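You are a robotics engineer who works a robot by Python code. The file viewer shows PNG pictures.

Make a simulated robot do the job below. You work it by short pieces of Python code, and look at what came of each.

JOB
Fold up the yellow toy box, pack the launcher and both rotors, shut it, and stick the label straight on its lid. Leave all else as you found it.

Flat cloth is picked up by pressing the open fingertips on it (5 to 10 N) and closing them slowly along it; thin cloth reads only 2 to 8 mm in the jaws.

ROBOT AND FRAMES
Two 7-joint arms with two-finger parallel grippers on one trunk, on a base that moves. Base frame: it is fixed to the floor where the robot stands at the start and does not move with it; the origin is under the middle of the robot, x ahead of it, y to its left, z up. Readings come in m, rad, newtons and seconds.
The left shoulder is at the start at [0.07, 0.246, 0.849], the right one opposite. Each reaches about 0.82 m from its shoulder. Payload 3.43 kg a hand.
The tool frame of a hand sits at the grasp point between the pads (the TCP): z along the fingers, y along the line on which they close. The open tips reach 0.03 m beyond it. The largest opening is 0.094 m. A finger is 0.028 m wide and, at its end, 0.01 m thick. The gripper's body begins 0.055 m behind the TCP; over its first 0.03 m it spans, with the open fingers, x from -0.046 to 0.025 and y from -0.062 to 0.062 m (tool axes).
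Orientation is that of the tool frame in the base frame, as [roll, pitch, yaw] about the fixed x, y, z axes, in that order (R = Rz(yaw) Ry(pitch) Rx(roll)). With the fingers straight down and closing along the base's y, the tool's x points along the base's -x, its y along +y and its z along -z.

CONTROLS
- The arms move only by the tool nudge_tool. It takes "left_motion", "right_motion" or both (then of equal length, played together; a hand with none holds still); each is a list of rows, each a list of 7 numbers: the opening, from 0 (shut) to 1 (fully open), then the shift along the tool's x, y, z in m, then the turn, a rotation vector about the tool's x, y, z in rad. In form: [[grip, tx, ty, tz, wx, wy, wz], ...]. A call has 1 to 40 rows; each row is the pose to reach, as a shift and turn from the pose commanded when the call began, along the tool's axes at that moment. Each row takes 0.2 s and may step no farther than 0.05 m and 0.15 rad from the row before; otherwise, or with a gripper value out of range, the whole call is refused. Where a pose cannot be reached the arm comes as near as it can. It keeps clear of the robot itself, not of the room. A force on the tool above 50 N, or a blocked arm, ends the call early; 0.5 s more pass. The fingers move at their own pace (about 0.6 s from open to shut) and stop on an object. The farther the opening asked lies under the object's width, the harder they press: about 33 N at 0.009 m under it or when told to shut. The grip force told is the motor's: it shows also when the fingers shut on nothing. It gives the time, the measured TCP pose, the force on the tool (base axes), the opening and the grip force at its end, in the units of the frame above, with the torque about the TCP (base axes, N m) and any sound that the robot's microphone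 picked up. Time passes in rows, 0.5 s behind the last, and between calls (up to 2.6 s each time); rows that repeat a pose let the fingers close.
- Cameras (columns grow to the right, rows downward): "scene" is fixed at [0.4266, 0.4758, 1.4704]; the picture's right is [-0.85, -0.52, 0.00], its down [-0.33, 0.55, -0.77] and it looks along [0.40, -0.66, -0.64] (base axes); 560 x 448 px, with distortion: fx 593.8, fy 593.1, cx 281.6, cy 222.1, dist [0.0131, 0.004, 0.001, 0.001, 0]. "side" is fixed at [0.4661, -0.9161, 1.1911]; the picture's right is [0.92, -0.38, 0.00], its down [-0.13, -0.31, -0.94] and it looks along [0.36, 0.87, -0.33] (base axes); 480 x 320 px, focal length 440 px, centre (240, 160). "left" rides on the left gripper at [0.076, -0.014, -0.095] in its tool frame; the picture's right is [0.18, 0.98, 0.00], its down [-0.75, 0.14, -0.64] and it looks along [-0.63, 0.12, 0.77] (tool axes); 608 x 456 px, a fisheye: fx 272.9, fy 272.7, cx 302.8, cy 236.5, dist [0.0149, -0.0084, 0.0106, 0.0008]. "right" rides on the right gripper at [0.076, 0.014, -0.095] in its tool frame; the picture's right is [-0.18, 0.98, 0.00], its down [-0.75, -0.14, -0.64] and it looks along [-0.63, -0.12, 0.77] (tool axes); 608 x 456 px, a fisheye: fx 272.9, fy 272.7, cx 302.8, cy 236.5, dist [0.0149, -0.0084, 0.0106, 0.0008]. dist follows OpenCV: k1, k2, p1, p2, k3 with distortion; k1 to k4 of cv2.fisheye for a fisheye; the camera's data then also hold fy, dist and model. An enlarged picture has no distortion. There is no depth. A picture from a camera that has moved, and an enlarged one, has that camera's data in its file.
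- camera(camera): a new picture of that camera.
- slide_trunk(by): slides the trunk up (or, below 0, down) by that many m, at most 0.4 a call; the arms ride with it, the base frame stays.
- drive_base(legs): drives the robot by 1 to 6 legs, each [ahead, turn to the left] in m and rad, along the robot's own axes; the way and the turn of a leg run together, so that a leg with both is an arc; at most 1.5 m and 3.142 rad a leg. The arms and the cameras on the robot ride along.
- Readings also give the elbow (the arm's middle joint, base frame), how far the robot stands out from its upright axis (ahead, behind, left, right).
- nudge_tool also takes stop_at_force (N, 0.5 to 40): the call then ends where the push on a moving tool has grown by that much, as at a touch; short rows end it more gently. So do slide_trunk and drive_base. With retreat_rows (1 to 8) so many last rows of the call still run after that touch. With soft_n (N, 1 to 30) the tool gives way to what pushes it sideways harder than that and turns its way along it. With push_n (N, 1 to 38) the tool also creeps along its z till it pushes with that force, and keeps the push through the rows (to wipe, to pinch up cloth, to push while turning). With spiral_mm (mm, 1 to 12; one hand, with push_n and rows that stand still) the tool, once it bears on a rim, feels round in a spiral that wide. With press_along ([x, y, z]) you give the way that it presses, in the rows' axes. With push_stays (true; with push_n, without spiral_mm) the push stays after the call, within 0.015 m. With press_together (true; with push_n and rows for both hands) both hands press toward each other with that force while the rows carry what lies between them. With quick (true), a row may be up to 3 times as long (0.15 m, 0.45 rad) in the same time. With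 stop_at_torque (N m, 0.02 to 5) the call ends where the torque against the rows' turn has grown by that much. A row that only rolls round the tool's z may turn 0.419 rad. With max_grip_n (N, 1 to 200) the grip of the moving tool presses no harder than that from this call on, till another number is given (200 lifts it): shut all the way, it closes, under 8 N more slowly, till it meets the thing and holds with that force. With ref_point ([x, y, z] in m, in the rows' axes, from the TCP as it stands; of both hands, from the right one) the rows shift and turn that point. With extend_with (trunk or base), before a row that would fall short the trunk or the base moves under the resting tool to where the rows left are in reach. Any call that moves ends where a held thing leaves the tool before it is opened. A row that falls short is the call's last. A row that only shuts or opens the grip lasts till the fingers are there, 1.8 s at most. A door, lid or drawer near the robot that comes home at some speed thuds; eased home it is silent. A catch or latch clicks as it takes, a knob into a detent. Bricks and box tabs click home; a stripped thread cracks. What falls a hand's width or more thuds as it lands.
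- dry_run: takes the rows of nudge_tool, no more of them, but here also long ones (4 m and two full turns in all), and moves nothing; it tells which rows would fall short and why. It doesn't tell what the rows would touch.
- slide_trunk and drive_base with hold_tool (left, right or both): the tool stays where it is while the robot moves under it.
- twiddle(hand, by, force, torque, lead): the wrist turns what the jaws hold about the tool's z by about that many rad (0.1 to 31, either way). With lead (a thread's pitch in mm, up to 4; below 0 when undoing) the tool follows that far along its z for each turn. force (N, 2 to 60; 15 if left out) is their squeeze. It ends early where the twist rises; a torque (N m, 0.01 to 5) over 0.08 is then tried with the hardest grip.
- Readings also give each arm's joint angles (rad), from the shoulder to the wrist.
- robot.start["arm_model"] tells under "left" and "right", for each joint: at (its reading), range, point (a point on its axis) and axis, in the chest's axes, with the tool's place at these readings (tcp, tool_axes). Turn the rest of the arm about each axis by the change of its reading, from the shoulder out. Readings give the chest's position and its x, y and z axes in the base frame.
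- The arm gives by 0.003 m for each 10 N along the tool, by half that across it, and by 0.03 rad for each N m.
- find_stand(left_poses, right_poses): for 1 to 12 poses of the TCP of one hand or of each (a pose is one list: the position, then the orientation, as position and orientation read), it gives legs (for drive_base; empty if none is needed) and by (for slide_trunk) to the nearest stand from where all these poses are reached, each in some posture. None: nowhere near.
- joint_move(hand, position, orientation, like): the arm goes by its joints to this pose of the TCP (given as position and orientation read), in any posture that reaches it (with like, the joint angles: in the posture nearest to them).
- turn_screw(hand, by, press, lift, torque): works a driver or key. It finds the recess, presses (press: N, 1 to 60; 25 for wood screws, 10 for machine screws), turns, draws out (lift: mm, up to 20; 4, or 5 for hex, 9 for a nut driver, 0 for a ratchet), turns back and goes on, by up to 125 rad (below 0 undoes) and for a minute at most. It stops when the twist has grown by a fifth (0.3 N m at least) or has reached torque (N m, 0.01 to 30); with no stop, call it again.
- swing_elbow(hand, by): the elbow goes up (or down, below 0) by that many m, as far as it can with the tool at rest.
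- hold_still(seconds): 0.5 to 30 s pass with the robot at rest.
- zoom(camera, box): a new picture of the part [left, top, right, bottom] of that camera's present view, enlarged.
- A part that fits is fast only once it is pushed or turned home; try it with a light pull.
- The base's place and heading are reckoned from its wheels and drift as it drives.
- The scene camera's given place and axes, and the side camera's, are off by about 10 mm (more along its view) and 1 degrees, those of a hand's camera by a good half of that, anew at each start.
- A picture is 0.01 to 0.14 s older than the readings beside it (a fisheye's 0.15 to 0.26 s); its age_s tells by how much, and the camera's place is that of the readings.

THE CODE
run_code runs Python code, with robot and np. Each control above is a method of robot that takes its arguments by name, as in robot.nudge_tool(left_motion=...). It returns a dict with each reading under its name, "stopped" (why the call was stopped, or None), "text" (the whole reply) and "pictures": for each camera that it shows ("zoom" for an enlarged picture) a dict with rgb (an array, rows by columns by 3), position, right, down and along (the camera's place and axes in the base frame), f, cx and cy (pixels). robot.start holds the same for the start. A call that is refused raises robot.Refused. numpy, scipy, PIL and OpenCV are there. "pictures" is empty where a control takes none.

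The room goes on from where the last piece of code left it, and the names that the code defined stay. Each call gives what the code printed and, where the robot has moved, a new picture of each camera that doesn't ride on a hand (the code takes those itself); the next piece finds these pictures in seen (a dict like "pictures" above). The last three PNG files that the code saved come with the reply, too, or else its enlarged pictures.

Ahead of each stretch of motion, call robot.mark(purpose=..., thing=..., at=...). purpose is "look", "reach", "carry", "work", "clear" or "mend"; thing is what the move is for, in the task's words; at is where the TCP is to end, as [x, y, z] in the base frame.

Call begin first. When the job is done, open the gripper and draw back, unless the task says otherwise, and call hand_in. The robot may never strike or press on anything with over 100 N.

Request:
begin()

```text
The code runs in /workdir/runs/start0.
time_s: 0.0
left_position: [0.4178, 0.0815, 0.996]
left_orientation: [3.141, 0.0, -3.141]
left_wrist_force: [-1.2, -0.1, -0.4]
left_ft_torque: [-0.03, -0.02, 0.0]
left_finger_gap: 0.0941
left_grasp_force: 0.0
left_joint angles: [2.611, 0.398, 1.204, 1.433, 1.656, 2.283, -3.005]
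left_elbow: [0.2172, 0.3343, 1.082]
right_position: [0.405, -0.2836, 0.9118]
right_orientation: [-3.139, 0.002, -3.14]
right_wrist_force: [0.5, -0.4, 0.3]
right_ft_torque: [0.0, 0.02, -0.01]
right_finger_gap: 0.0942
right_grasp_force: 0.0
right_joint angles: [2.96, 0.902, 0.656, 1.866, -0.094, -2.114, 1.361]
right_elbow: [0.1307, -0.4633, 1.0354]
trunk travel left (down, up): [-0.429, 0.411]
robot x, y, heading: [-0.001, -0.0029, 0.002]
stands out: [0.471, 0.272, 0.409, 0.543]
chest position: [0.0003, 0.0, 0.8481]
chest axes: [[1.0, 0.0, -0.0001], [0.0, 1.0, 0.0001], [0.0001, -0.0001, 1.0]]
at 0 s; pictures: scene, side
```

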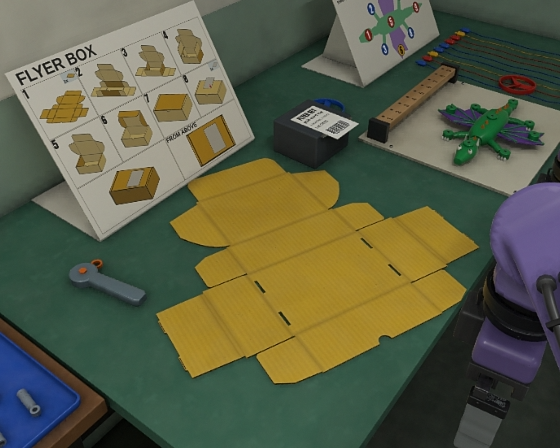

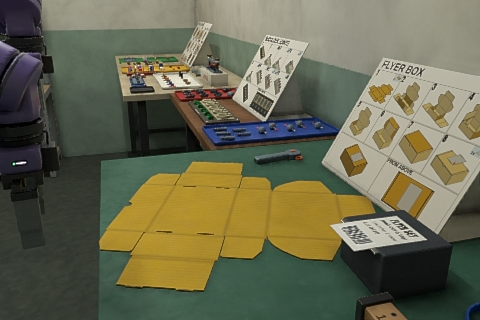

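```python
from PIL import Image
print(robot.start.keys())
print(robot.start["arm_model"])
for k,p in robot.start["pictures"].items():
    print(k,{a:b for a,b in p.items() if a!='rgb'})
r=robot.zoom(camera="scene",box=[0,0,260,240])
Image.fromarray(r["pictures"]["zoom"]["rgb"]).save("z1.png")
print(r["text"])
r=robot.zoom(camera="side",box=[320,50,480,240])
Image.fromarray(r["pictures"]["zoom"]["rgb"]).save("z2.png")
r=robot.zoom(camera="scene",box=[140,140,500,400])
Image.fromarray(r["pictures"]["zoom"]["rgb"]).save("z3.png")
```

```text
dict_keys(['stopped', 'text', 'time_s', 'left_position', 'left_orientation', 'left_wrist_force', 'left_ft_torque', 'left_finger_gap', 'left_grasp_force', 'left_joint angles', 'left_elbow', 'right_position', 'right_orientation', 'right_wrist_force', 'right_ft_torque', 'right_finger_gap', 'right_grasp_force', 'right_joint angles', 'right_elbow', 'trunk travel left (down, up)', 'robot x, y, heading', 'stands out', 'chest position', 'chest axes', 'pictures', 'arm_model'])
{'left': {'at': [2.61101, 0.39846, 1.20428, 1.43239, 1.65614, 2.28219, -3.00458], 'range': [[-1.15192, 2.96706], [-0.40143, 2.56563], [-2.56563, 2.56563], [0.03491, 2.51327], [-2.86234, 2.86234], [-2.86234, 2.86234], [-3.00197, 3.00197]], 'point': [[0.0699, 0.1771, 0.0001], [0.0699, 0.2464, 0.0001], [0.1104, 0.2801, 0.0691], [0.2195, 0.3332, 0.2341], [0.2903, 0.2626, 0.2826], [0.4158, 0.081, 0.3371], [0.4158, 0.081, 0.2821]], 'axis': [[0.0, -1.0, 0.0001], [-0.8626, 0.0, 0.5059], [-0.4663, -0.3881, -0.795], [0.735, 0.3302, -0.5923], [-0.552, 0.7986, -0.2398], [0.118, 0.8579, 0.5001], [-0.0004, 0.0002, 1.0]], 'slides': [False, False, False, False, False, False, False], 'tcp': [0.4159, 0.081, 0.1471], 'tool_axes': [[-1.0, -0.0001, -0.0004], [-0.0001, 1.0, -0.0002], [0.0004,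 -0.0002, -1.0]]}, 'right': {'at': [2.96008, 0.90303, 0.65712, 1.86523, -0.09442, -2.11342, 1.36153], 'range': [[-1.15192, 2.96706], [-0.40143, 2.56563], [-2.56563, 2.56563], [0.03491, 2.51327], [-2.86234, 2.86234], [-2.86234, 2.86234], [-3.00197, 3.00197]], 'point': [[0.0699, -0.177, 0.0001], [0.0699, -0.2462, 0.0001], [0.0796, -0.3144, 0.053], [0.1279, -0.4623, 0.1862], [0.2237, -0.4182, 0.2211], [0.4047, -0.2841, 0.2525], [0.4048, -0.2842, 0.1975]], 'axis': [[0.0, -1.0, 0.0001], [0.9836, 0.0, -0.1804], [0.1117, -0.7851, 0.6092], [-0.4886, 0.4904, 0.7216], [0.7957, 0.5898, 0.1379], [0.8484, -0.1802, -0.4978], [0.0025, -0.0019, -1.0]], 'slides': [False, False, False, False, False, False, False], 'tcp': [0.4051, -0.2844, 0.0625], 'tool_axes': [[-1.0, -0.0009, -0.0024], [-0.0009, 1.0, -0.0019], [0.0025, -0.0019, -1.0]]}}
scene {'position': array([0.4266, 0.4758, 1.4704]), 'right': array([-0.8537, -0.5208,  0.    ]), 'down': array([-0.3327,  0.5454, -0.7694]), 'along': array([ 0.4007, -0.6568, -0.6388]), 'f': 593.8, 'cx': 281.6, 'cy': 222.1, 'fy': 593.1, 'dist': array([0.0131, 0.004 , 0.001 , 0.001 , 0.    ]), 'model': 'radial', 'age_s': 0.067}
right {'position': array([ 0.3287, -0.27  ,  1.0061]), 'right': array([ 0.1834,  0.9831, -0.0014]), 'down': array([ 0.7524, -0.1395,  0.6438]), 'along': array([ 0.6326, -0.1191, -0.7652]), 'f': 272.9, 'cx': 302.8, 'cy': 236.5, 'fy': 272.7, 'dist': array([ 0.0149, -0.0084,  0.0106,  0.0008]), 'model': 'fisheye', 'age_s': 0.229}
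left {'position': array([0.3399, 0.0678, 1.0921]), 'right': array([-1.849e-01,  9.828e-01,  4.000e-04]), 'down': array([0.753 , 0.1414, 0.6426]), 'along': array([ 0.6315,  0.1191, -0.7662]), 'f': 272.9, 'cx': 302.8, 'cy': 236.5, 'fy': 272.7, 'dist': array([ 0.0149, -0.0084,  0.0106,  0.0008]), 'model': 'fisheye', 'age_s': 0.236}
side {'position': array([ 0.4661, -0.9161,  1.1911]), 'right': array([ 0.9246, -0.381 ,  0.    ]), 'down': array([-0.1268, -0.3078, -0.943 ]), 'along': array([ 0.3592,  0.8719, -0.3329]), 'f': 439.6, 'cx': 240.0, 'cy': 160.0, 'age_s': 0.087}
1.86 times; it has an f, cx and cy of its own
at 0 s; pictures: z1.png, z2.png, z3.png
```

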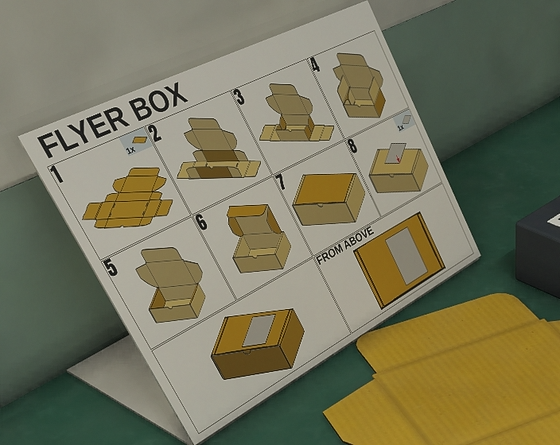

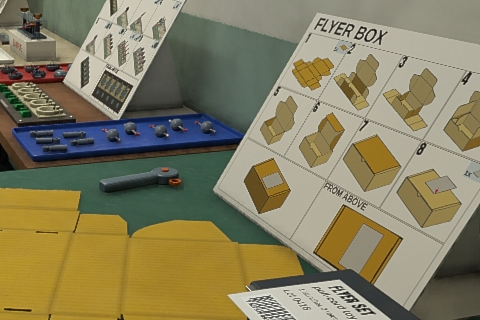

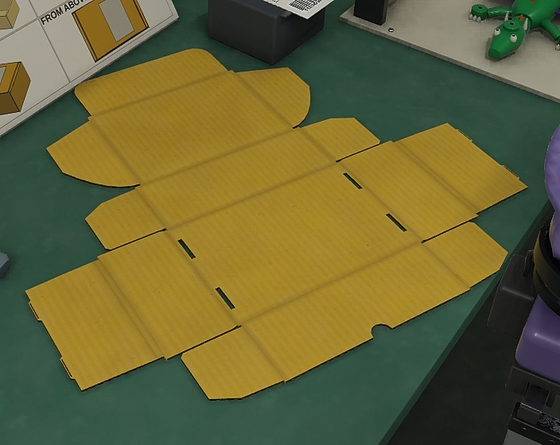

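```python
def Z(cam,box,name=None):
    r=robot.zoom(camera=cam,box=box); p=r["pictures"]["zoom"]
    if name: Image.fromarray(p["rgb"]).save(name)
    return p
def up(p,name,s=2):
    im=Image.fromarray(p["rgb"]); im.resize((im.width*s,im.height*s),Image.LANCZOS).save(name)
up(Z("scene",[30,50,140,138]),"z1.png")
up(Z("scene",[125,18,235,106]),"z2.png")
up(Z("scene",[60,90,170,178]),"z3.png")
```

```text
at 0 s; pictures: z1.png, z2.png, z3.png
```

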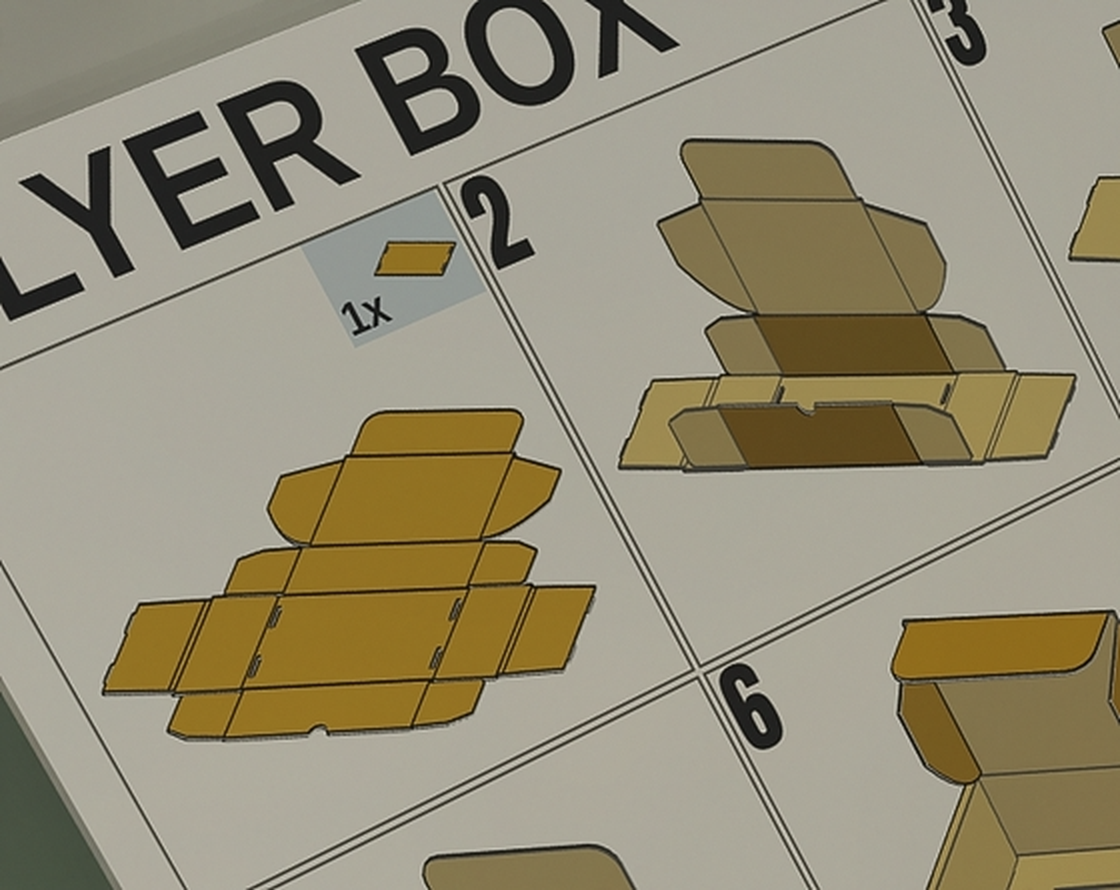

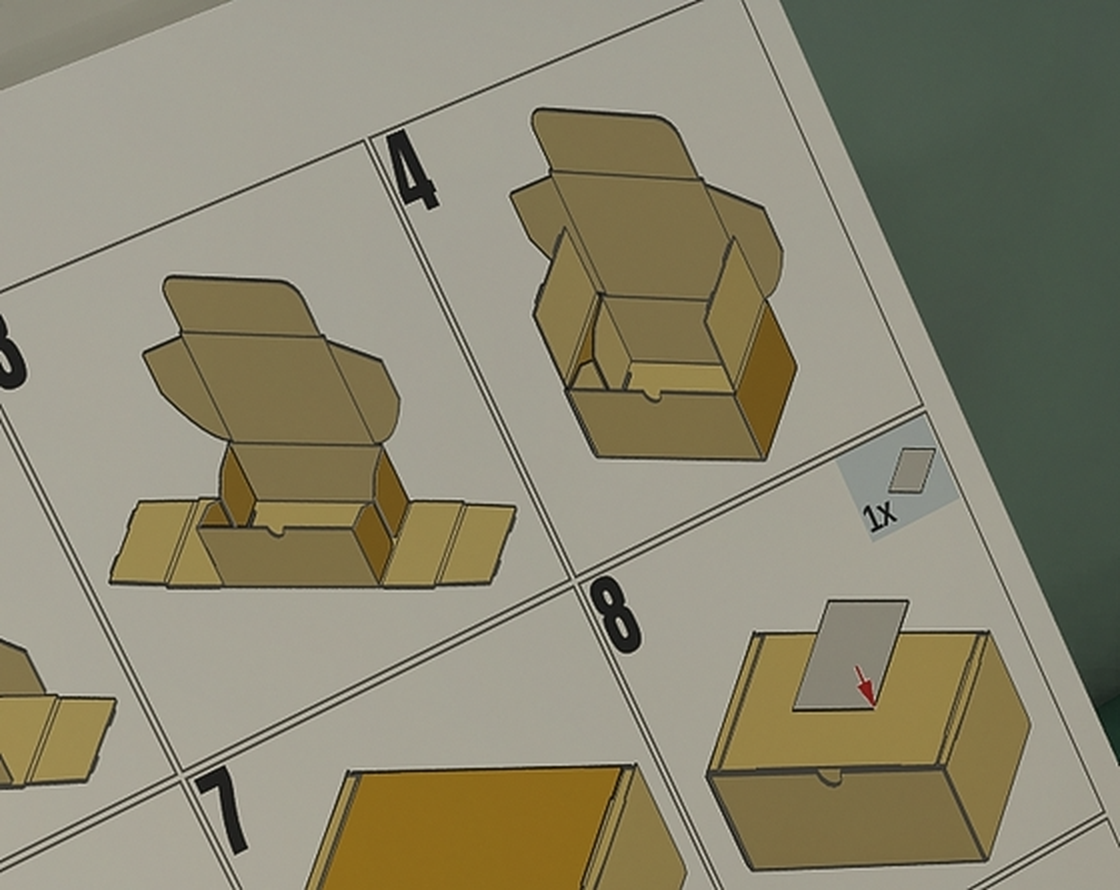

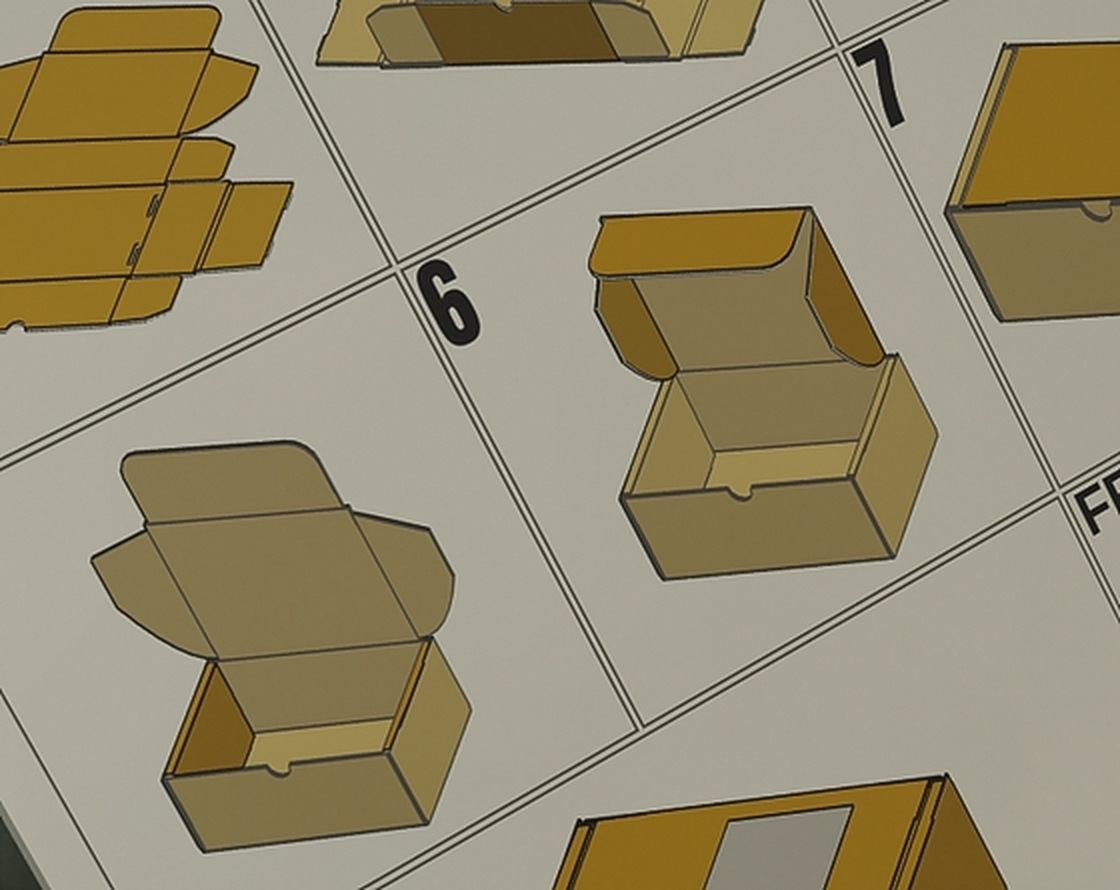

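```python
up(Z("scene",[140,70,250,170]),"z1.png")
up(Z("scene",[260,80,370,170]),"z2.png")
a=robot.camera(camera="left")["pictures"]["left"]["rgb"]; b=robot.camera(camera="right")["pictures"]["right"]["rgb"]
Image.fromarray(np.hstack([a,b])).save("z3.png")
```

```text
at 0 s; pictures: z1.png, z2.png, z3.png
```

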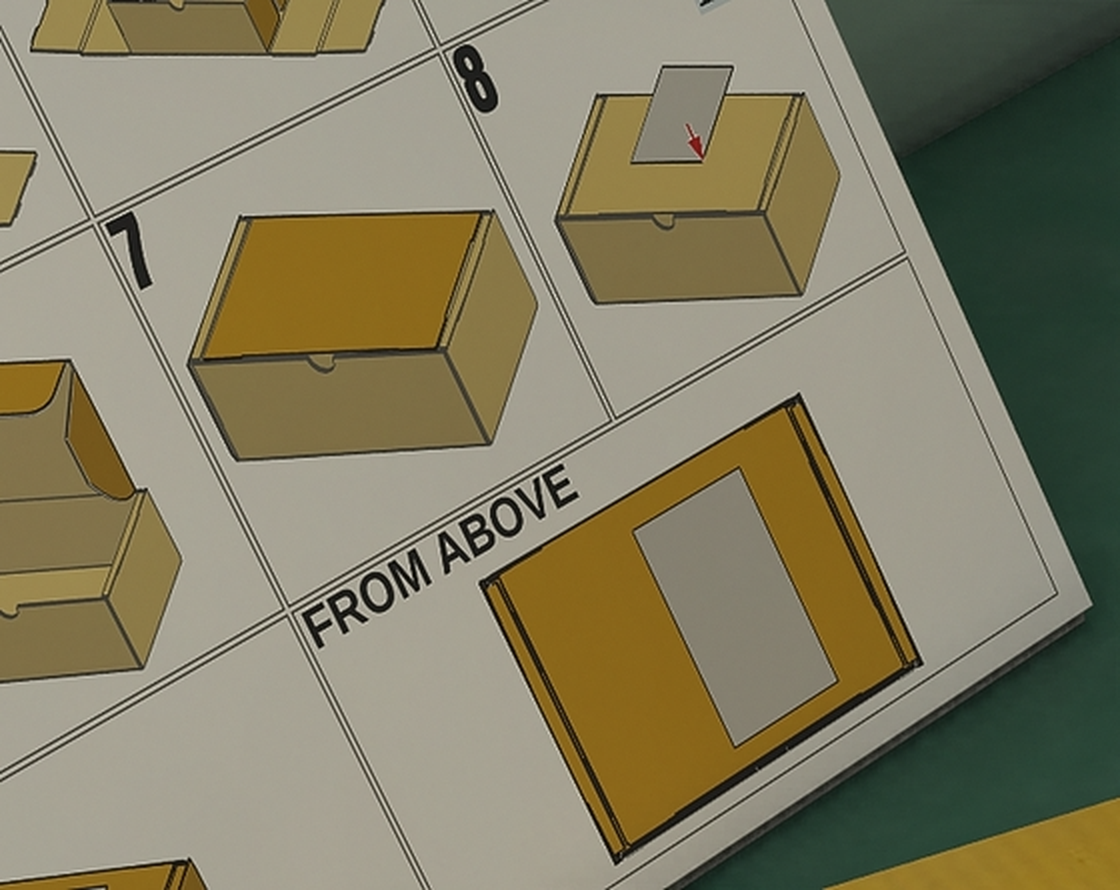

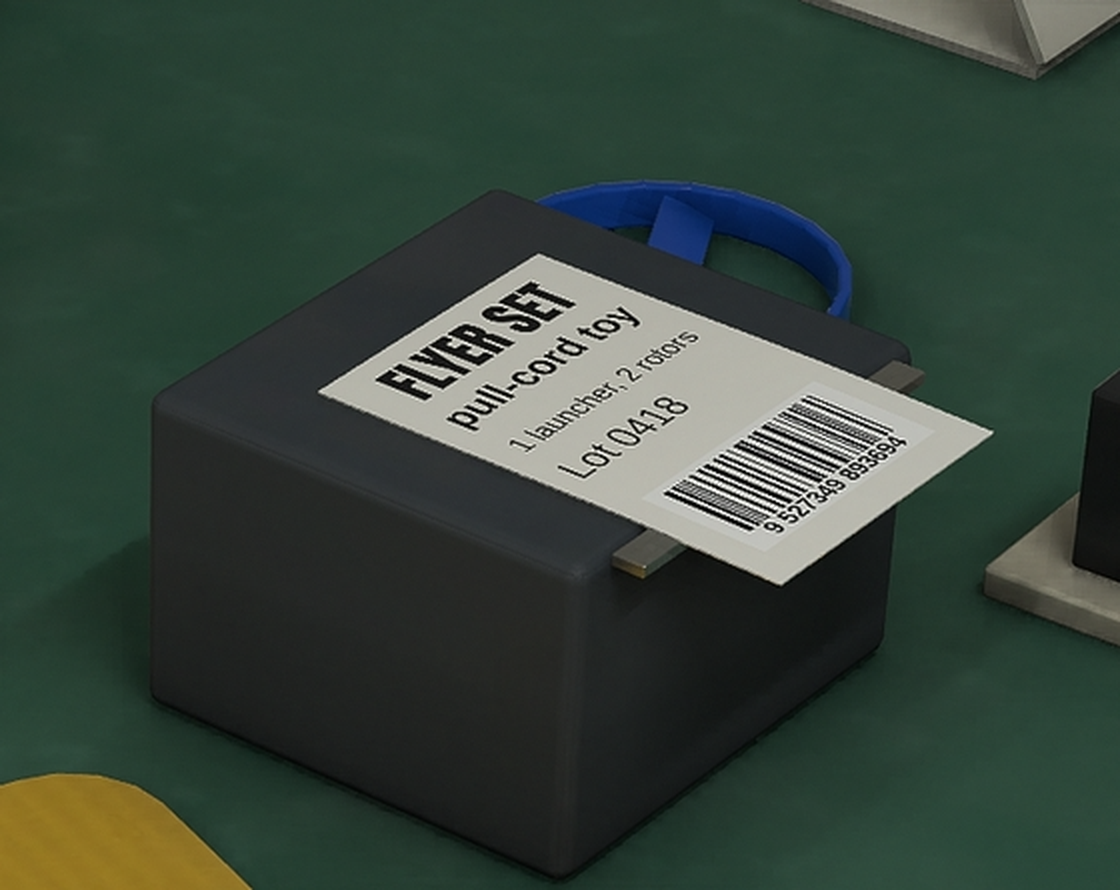

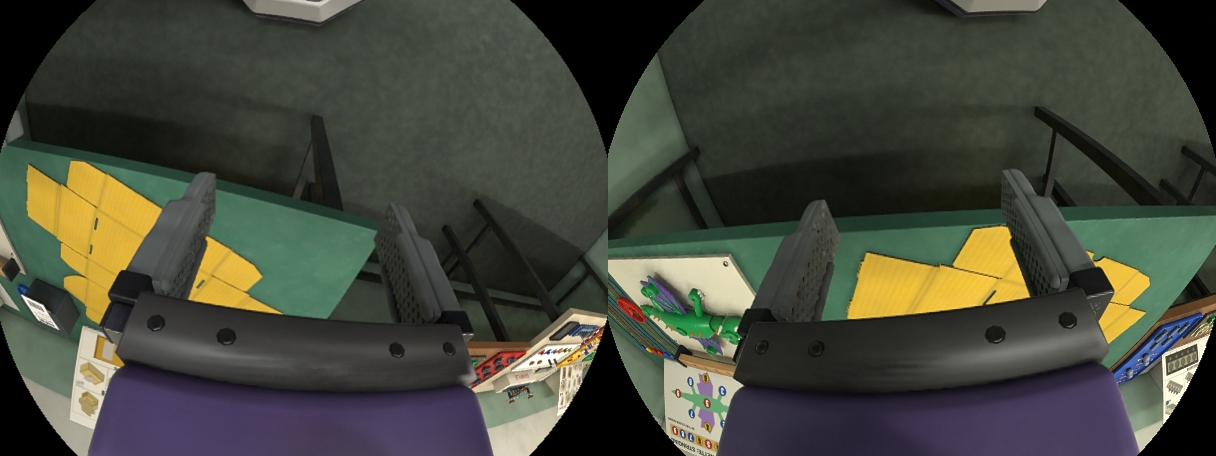

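```python
up(Z("scene",[440,30,560,126]),"z1.png")
up(Z("scene",[55,235,165,323]),"z2.png")
up(Z("side",[300,180,480,320]),"z3.png")
```

```text
at 0 s; pictures: z1.png, z2.png, z3.png
```

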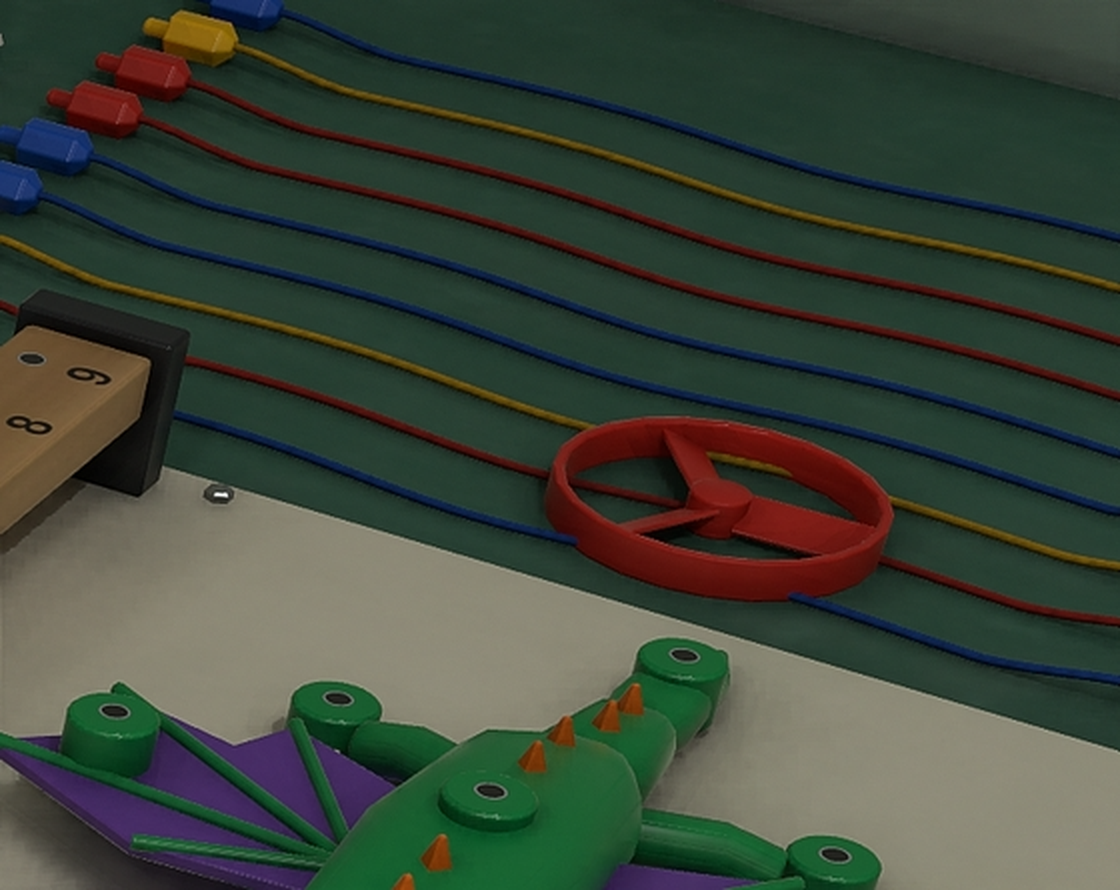

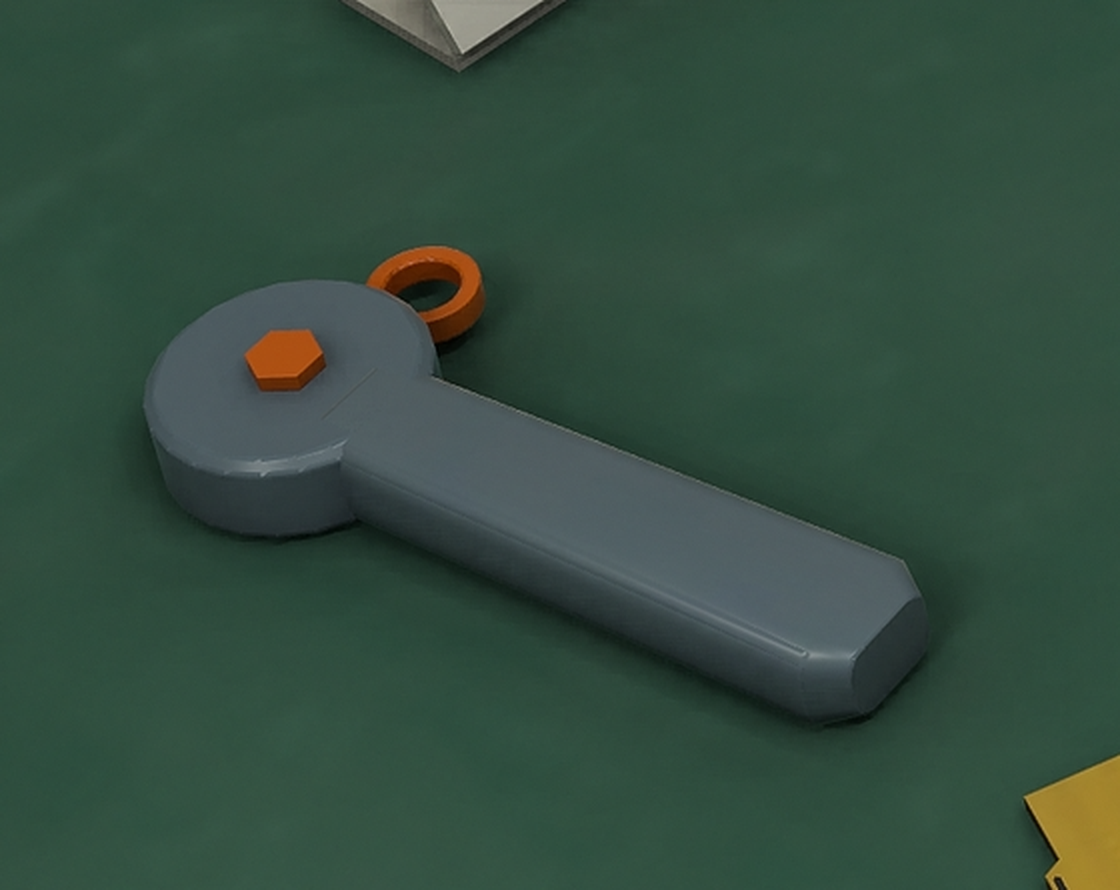

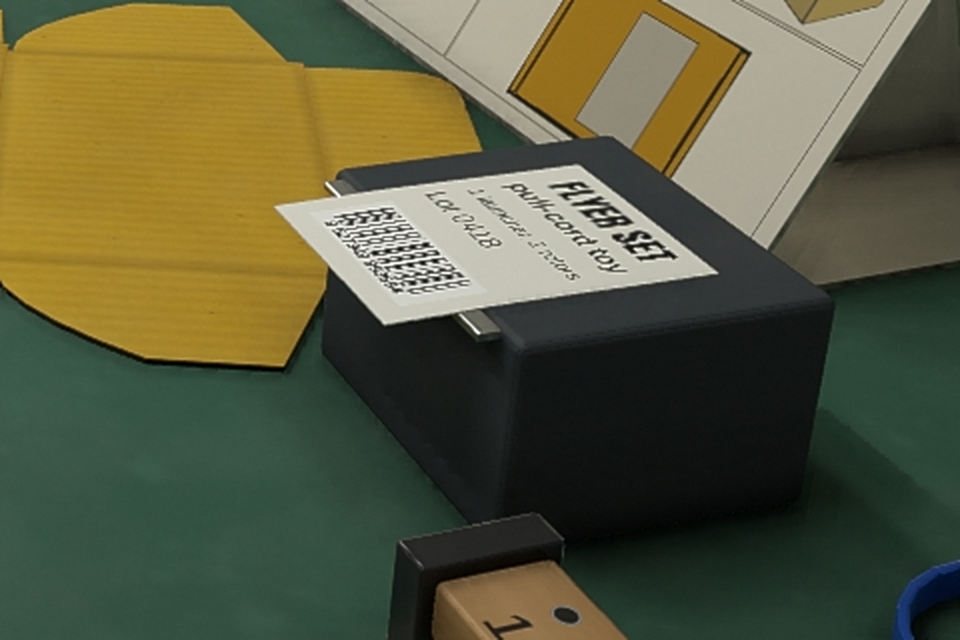

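```python
import cv2, pickle
from scipy.spatial.transform import Rotation as Rot
def Rcam(p): return np.array([p['right'],p['down'],p['along']],float).T
def ray(p,uv):
    uv=np.array(uv,float).reshape(-1,1,2)
    K=np.array([[p['f'],0,p['cx']],[0,p.get('fy',p['f']),p['cy']],[0,0,1]],float)
    m=p.get('model')
    if m=='fisheye':
        x=(uv[:,0,0]-p['cx'])/p['f']; y=(uv[:,0,1]-p['cy'])/p['fy']; rd=np.hypot(x,y); k=p['dist']; th=rd.copy()
        for _ in range(20):
            f=th*(1+k[0]*th**2+k[1]*th**4+k[2]*th**6+k[3]*th**8)-rd
            th-=f/(1+3*k[0]*th**2+5*k[1]*th**4+7*k[2]*th**6+9*k[3]*th**8)
        d=np.c_[np.sin(th)*x/np.maximum(rd,1e-9),np.sin(th)*y/np.maximum(rd,1e-9),np.cos(th)]
    else:
        n=cv2.undistortPoints(uv,K,np.array(p['dist'],float) if m=='radial' else None).reshape(-1,2)
        d=np.c_[n,np.ones(len(n))]
    d=d@Rcam(p).T
    return d/np.linalg.norm(d,axis=1,keepdims=True)
def proj(p,X):
    X=np.array(X,float).reshape(-1,3); c=(X-p['position'])@Rcam(p); m=p.get('model')
    if m=='fisheye':
        r=np.hypot(c[:,0],c[:,1]); th=np.arctan2(r,c[:,2]); k=p['dist']
        rd=th*(1+k[0]*th**2+k[1]*th**4+k[2]*th**6+k[3]*th**8)
        return np.c_[p['f']*rd*c[:,0]/np.maximum(r,1e-9)+p['cx'],p['fy']*rd*c[:,1]/np.maximum(r,1e-9)+p['cy']]
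    x=c[:,0]/c[:,2]; y=c[:,1]/c[:,2]
    if m=='radial':
        k1,k2,p1,p2,k3=p['dist']; r2=x*x+y*y; s=1+k1*r2+k2*r2**2+k3*r2**3
        x,y=x*s+2*p1*x*y+p2*(r2+2*x*x), y*s+p1*(r2+2*y*y)+2*p2*x*y
    return np.c_[p['f']*x+p['cx'],p.get('fy',p['f'])*y+p['cy']]
def onz(p,uv,z):
    d=ray(p,uv); t=(z-p['position'][2])/d[:,2]; return p['position']+d*t[:,None]
def tri(obs):
    A=np.zeros((3,3));b=np.zeros(3)
    for p,uv in obs:
        d=ray(p,uv)[0]; M=np.eye(3)-np.outer(d,d); A+=M; b+=M@p['position']
    X=np.linalg.solve(A,b)
    return X,[round(float(np.linalg.norm(np.cross(X-p['position'],ray(p,uv)[0]))),4) for p,uv in obs]
np.set_printoptions(precision=4,suppress=True,linewidth=160)
P0=robot.start['pictures']
zs1=Z("scene",[150,230,350,390]); zs2=Z("scene",[300,180,500,340]); zs3=Z("scene",[160,140,360,300])
for n,p in zip("123",(zs1,zs2,zs3)):
    up(p,f"z{n}.png"); print({a:b for a,b in p.items() if a!='rgb'},p['rgb'].shape)
```

```text
{'position': array([0.4266, 0.4758, 1.4704]), 'right': array([-0.8537, -0.5208,  0.    ]), 'down': array([-0.3327,  0.5454, -0.7694]), 'along': array([ 0.4007, -0.6568, -0.6388]), 'f': 1653.9, 'cx': 368.0, 'cy': -22.1, 'age_s': 0.067} (445, 560, 3)
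{'position': array([0.4266, 0.4758, 1.4704]), 'right': array([-0.8537, -0.5208,  0.    ]), 'down': array([-0.3327,  0.5454, -0.7694]), 'along': array([ 0.4007, -0.6568, -0.6388]), 'f': 1652.2, 'cx': -48.6, 'cy': 117.2, 'age_s': 0.067} (445, 560, 3)
{'position': array([0.4266, 0.4758, 1.4704]), 'right': array([-0.8537, -0.5208,  0.    ]), 'down': array([-0.3327,  0.5454, -0.7694]), 'along': array([ 0.4007, -0.6568, -0.6388]), 'f': 1651.4, 'cx': 340.1, 'cy': 228.6, 'age_s': 0.067} (445, 560, 3)
at 0 s; pictures: z1.png, z2.png, z3.png
```

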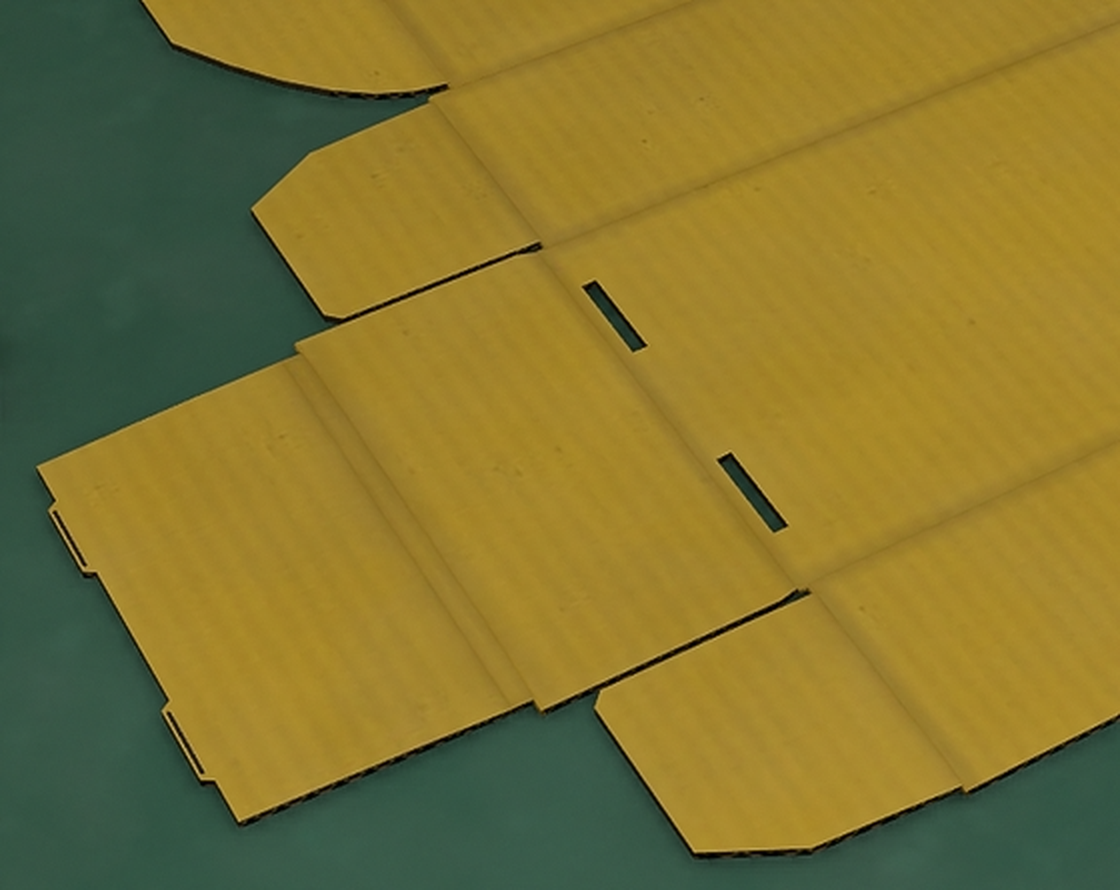

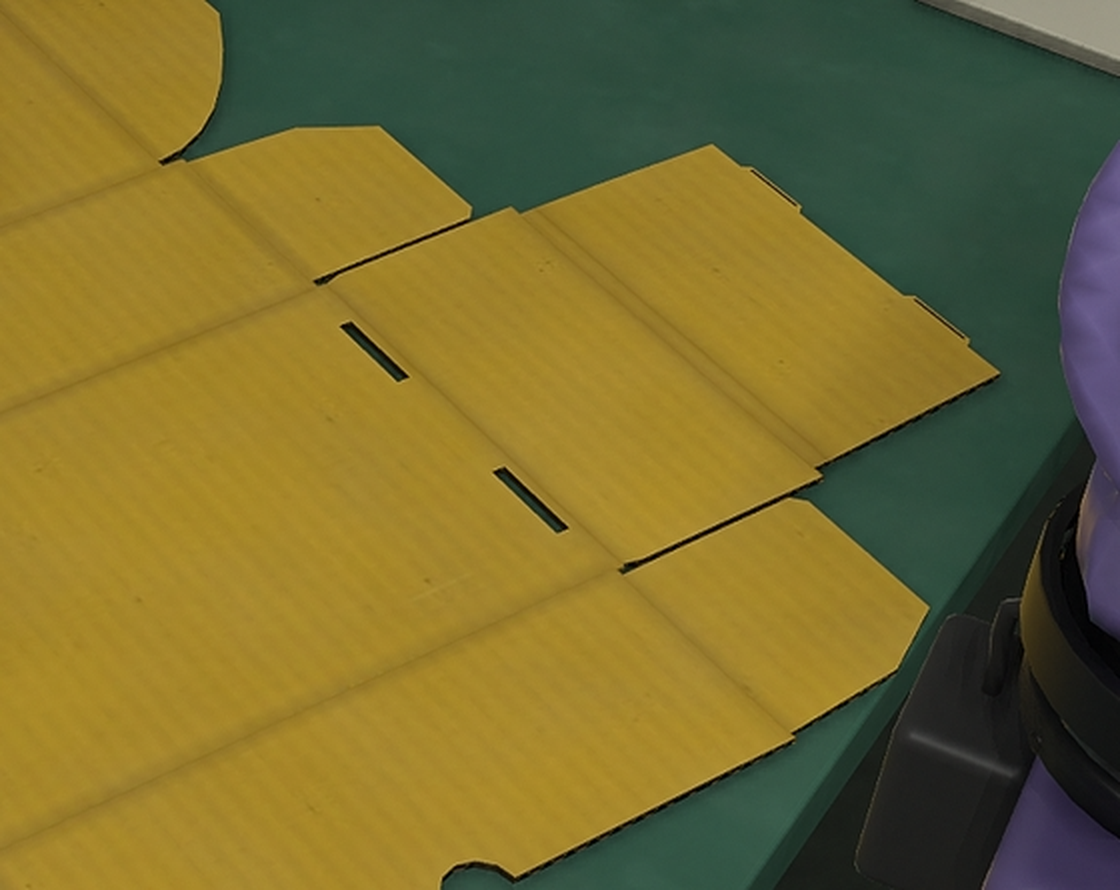

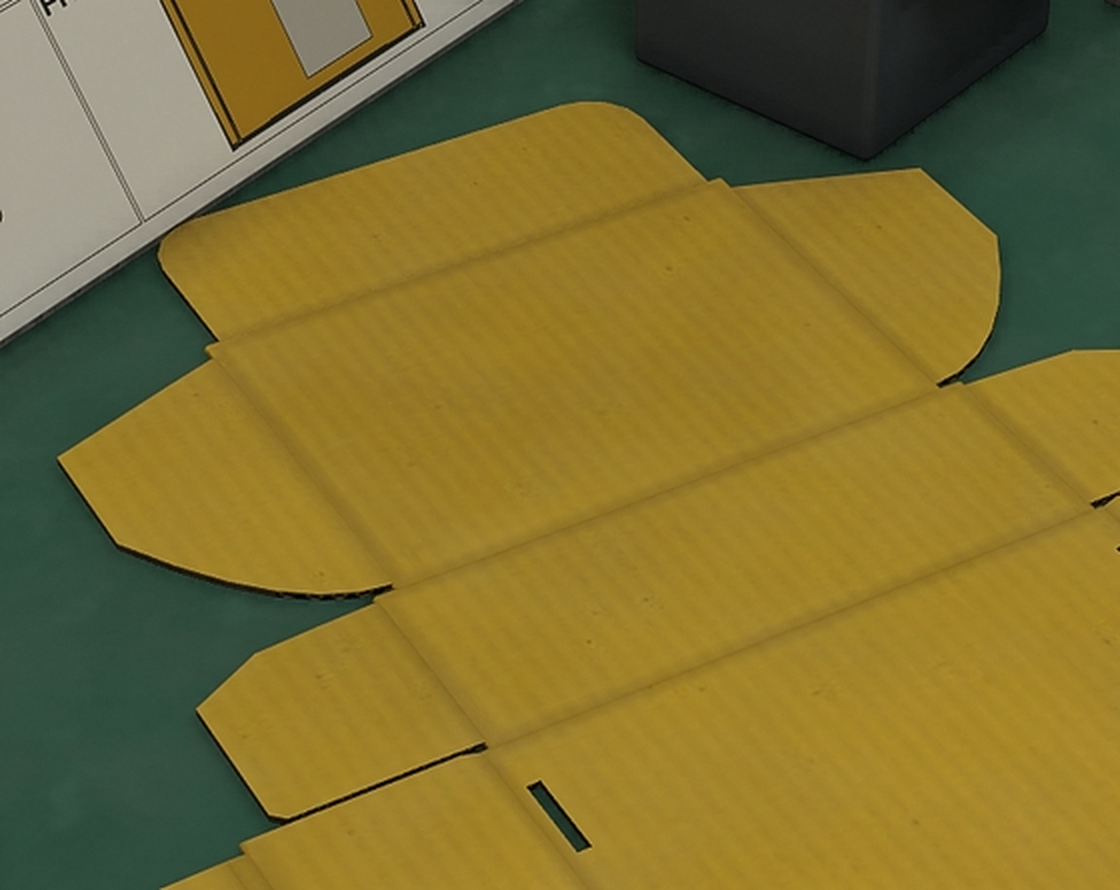

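```python
zd1=Z("side",[90,140,390,340-20]); zl1=Z("left",[10,140,290,350]); zr1=Z("right",[220,190,560,400])
for n,p in zip("123",(zd1,zl1,zr1)):
    up(p,f"z{n}.png"); print({a:b for a,b in p.items() if a!='rgb'},p['rgb'].shape)
```

```text
{'position': array([ 0.4661, -0.9161,  1.1911]), 'right': array([ 0.9246, -0.381 ,  0.    ]), 'down': array([-0.1268, -0.3078, -0.943 ]), 'along': array([ 0.3592,  0.8719, -0.3329]), 'f': 703.4, 'cx': 240.0, 'cy': 64.0, 'age_s': 0.087} (320, 480, 3)
{'position': array([0.3399, 0.0678, 1.0921]), 'right': array([-0.1849,  0.9828,  0.0004]), 'down': array([0.753 , 0.1414, 0.6426]), 'along': array([ 0.6315,  0.1191, -0.7662]), 'f': 324.3, 'cx': 623.1, 'cy': 282.9, 'age_s': 0.236} (608, 608, 3)
{'position': array([ 0.3287, -0.27  ,  1.0061]), 'right': array([ 0.1834,  0.9831, -0.0014]), 'down': array([ 0.7524, -0.1395,  0.6438]), 'along': array([ 0.6326, -0.1191, -0.7652]), 'f': 308.3, 'cx': 109.7, 'cy': 183.2, 'age_s': 0.229} (608, 608, 3)
at 0 s; pictures: z1.png, z2.png, z3.png
```

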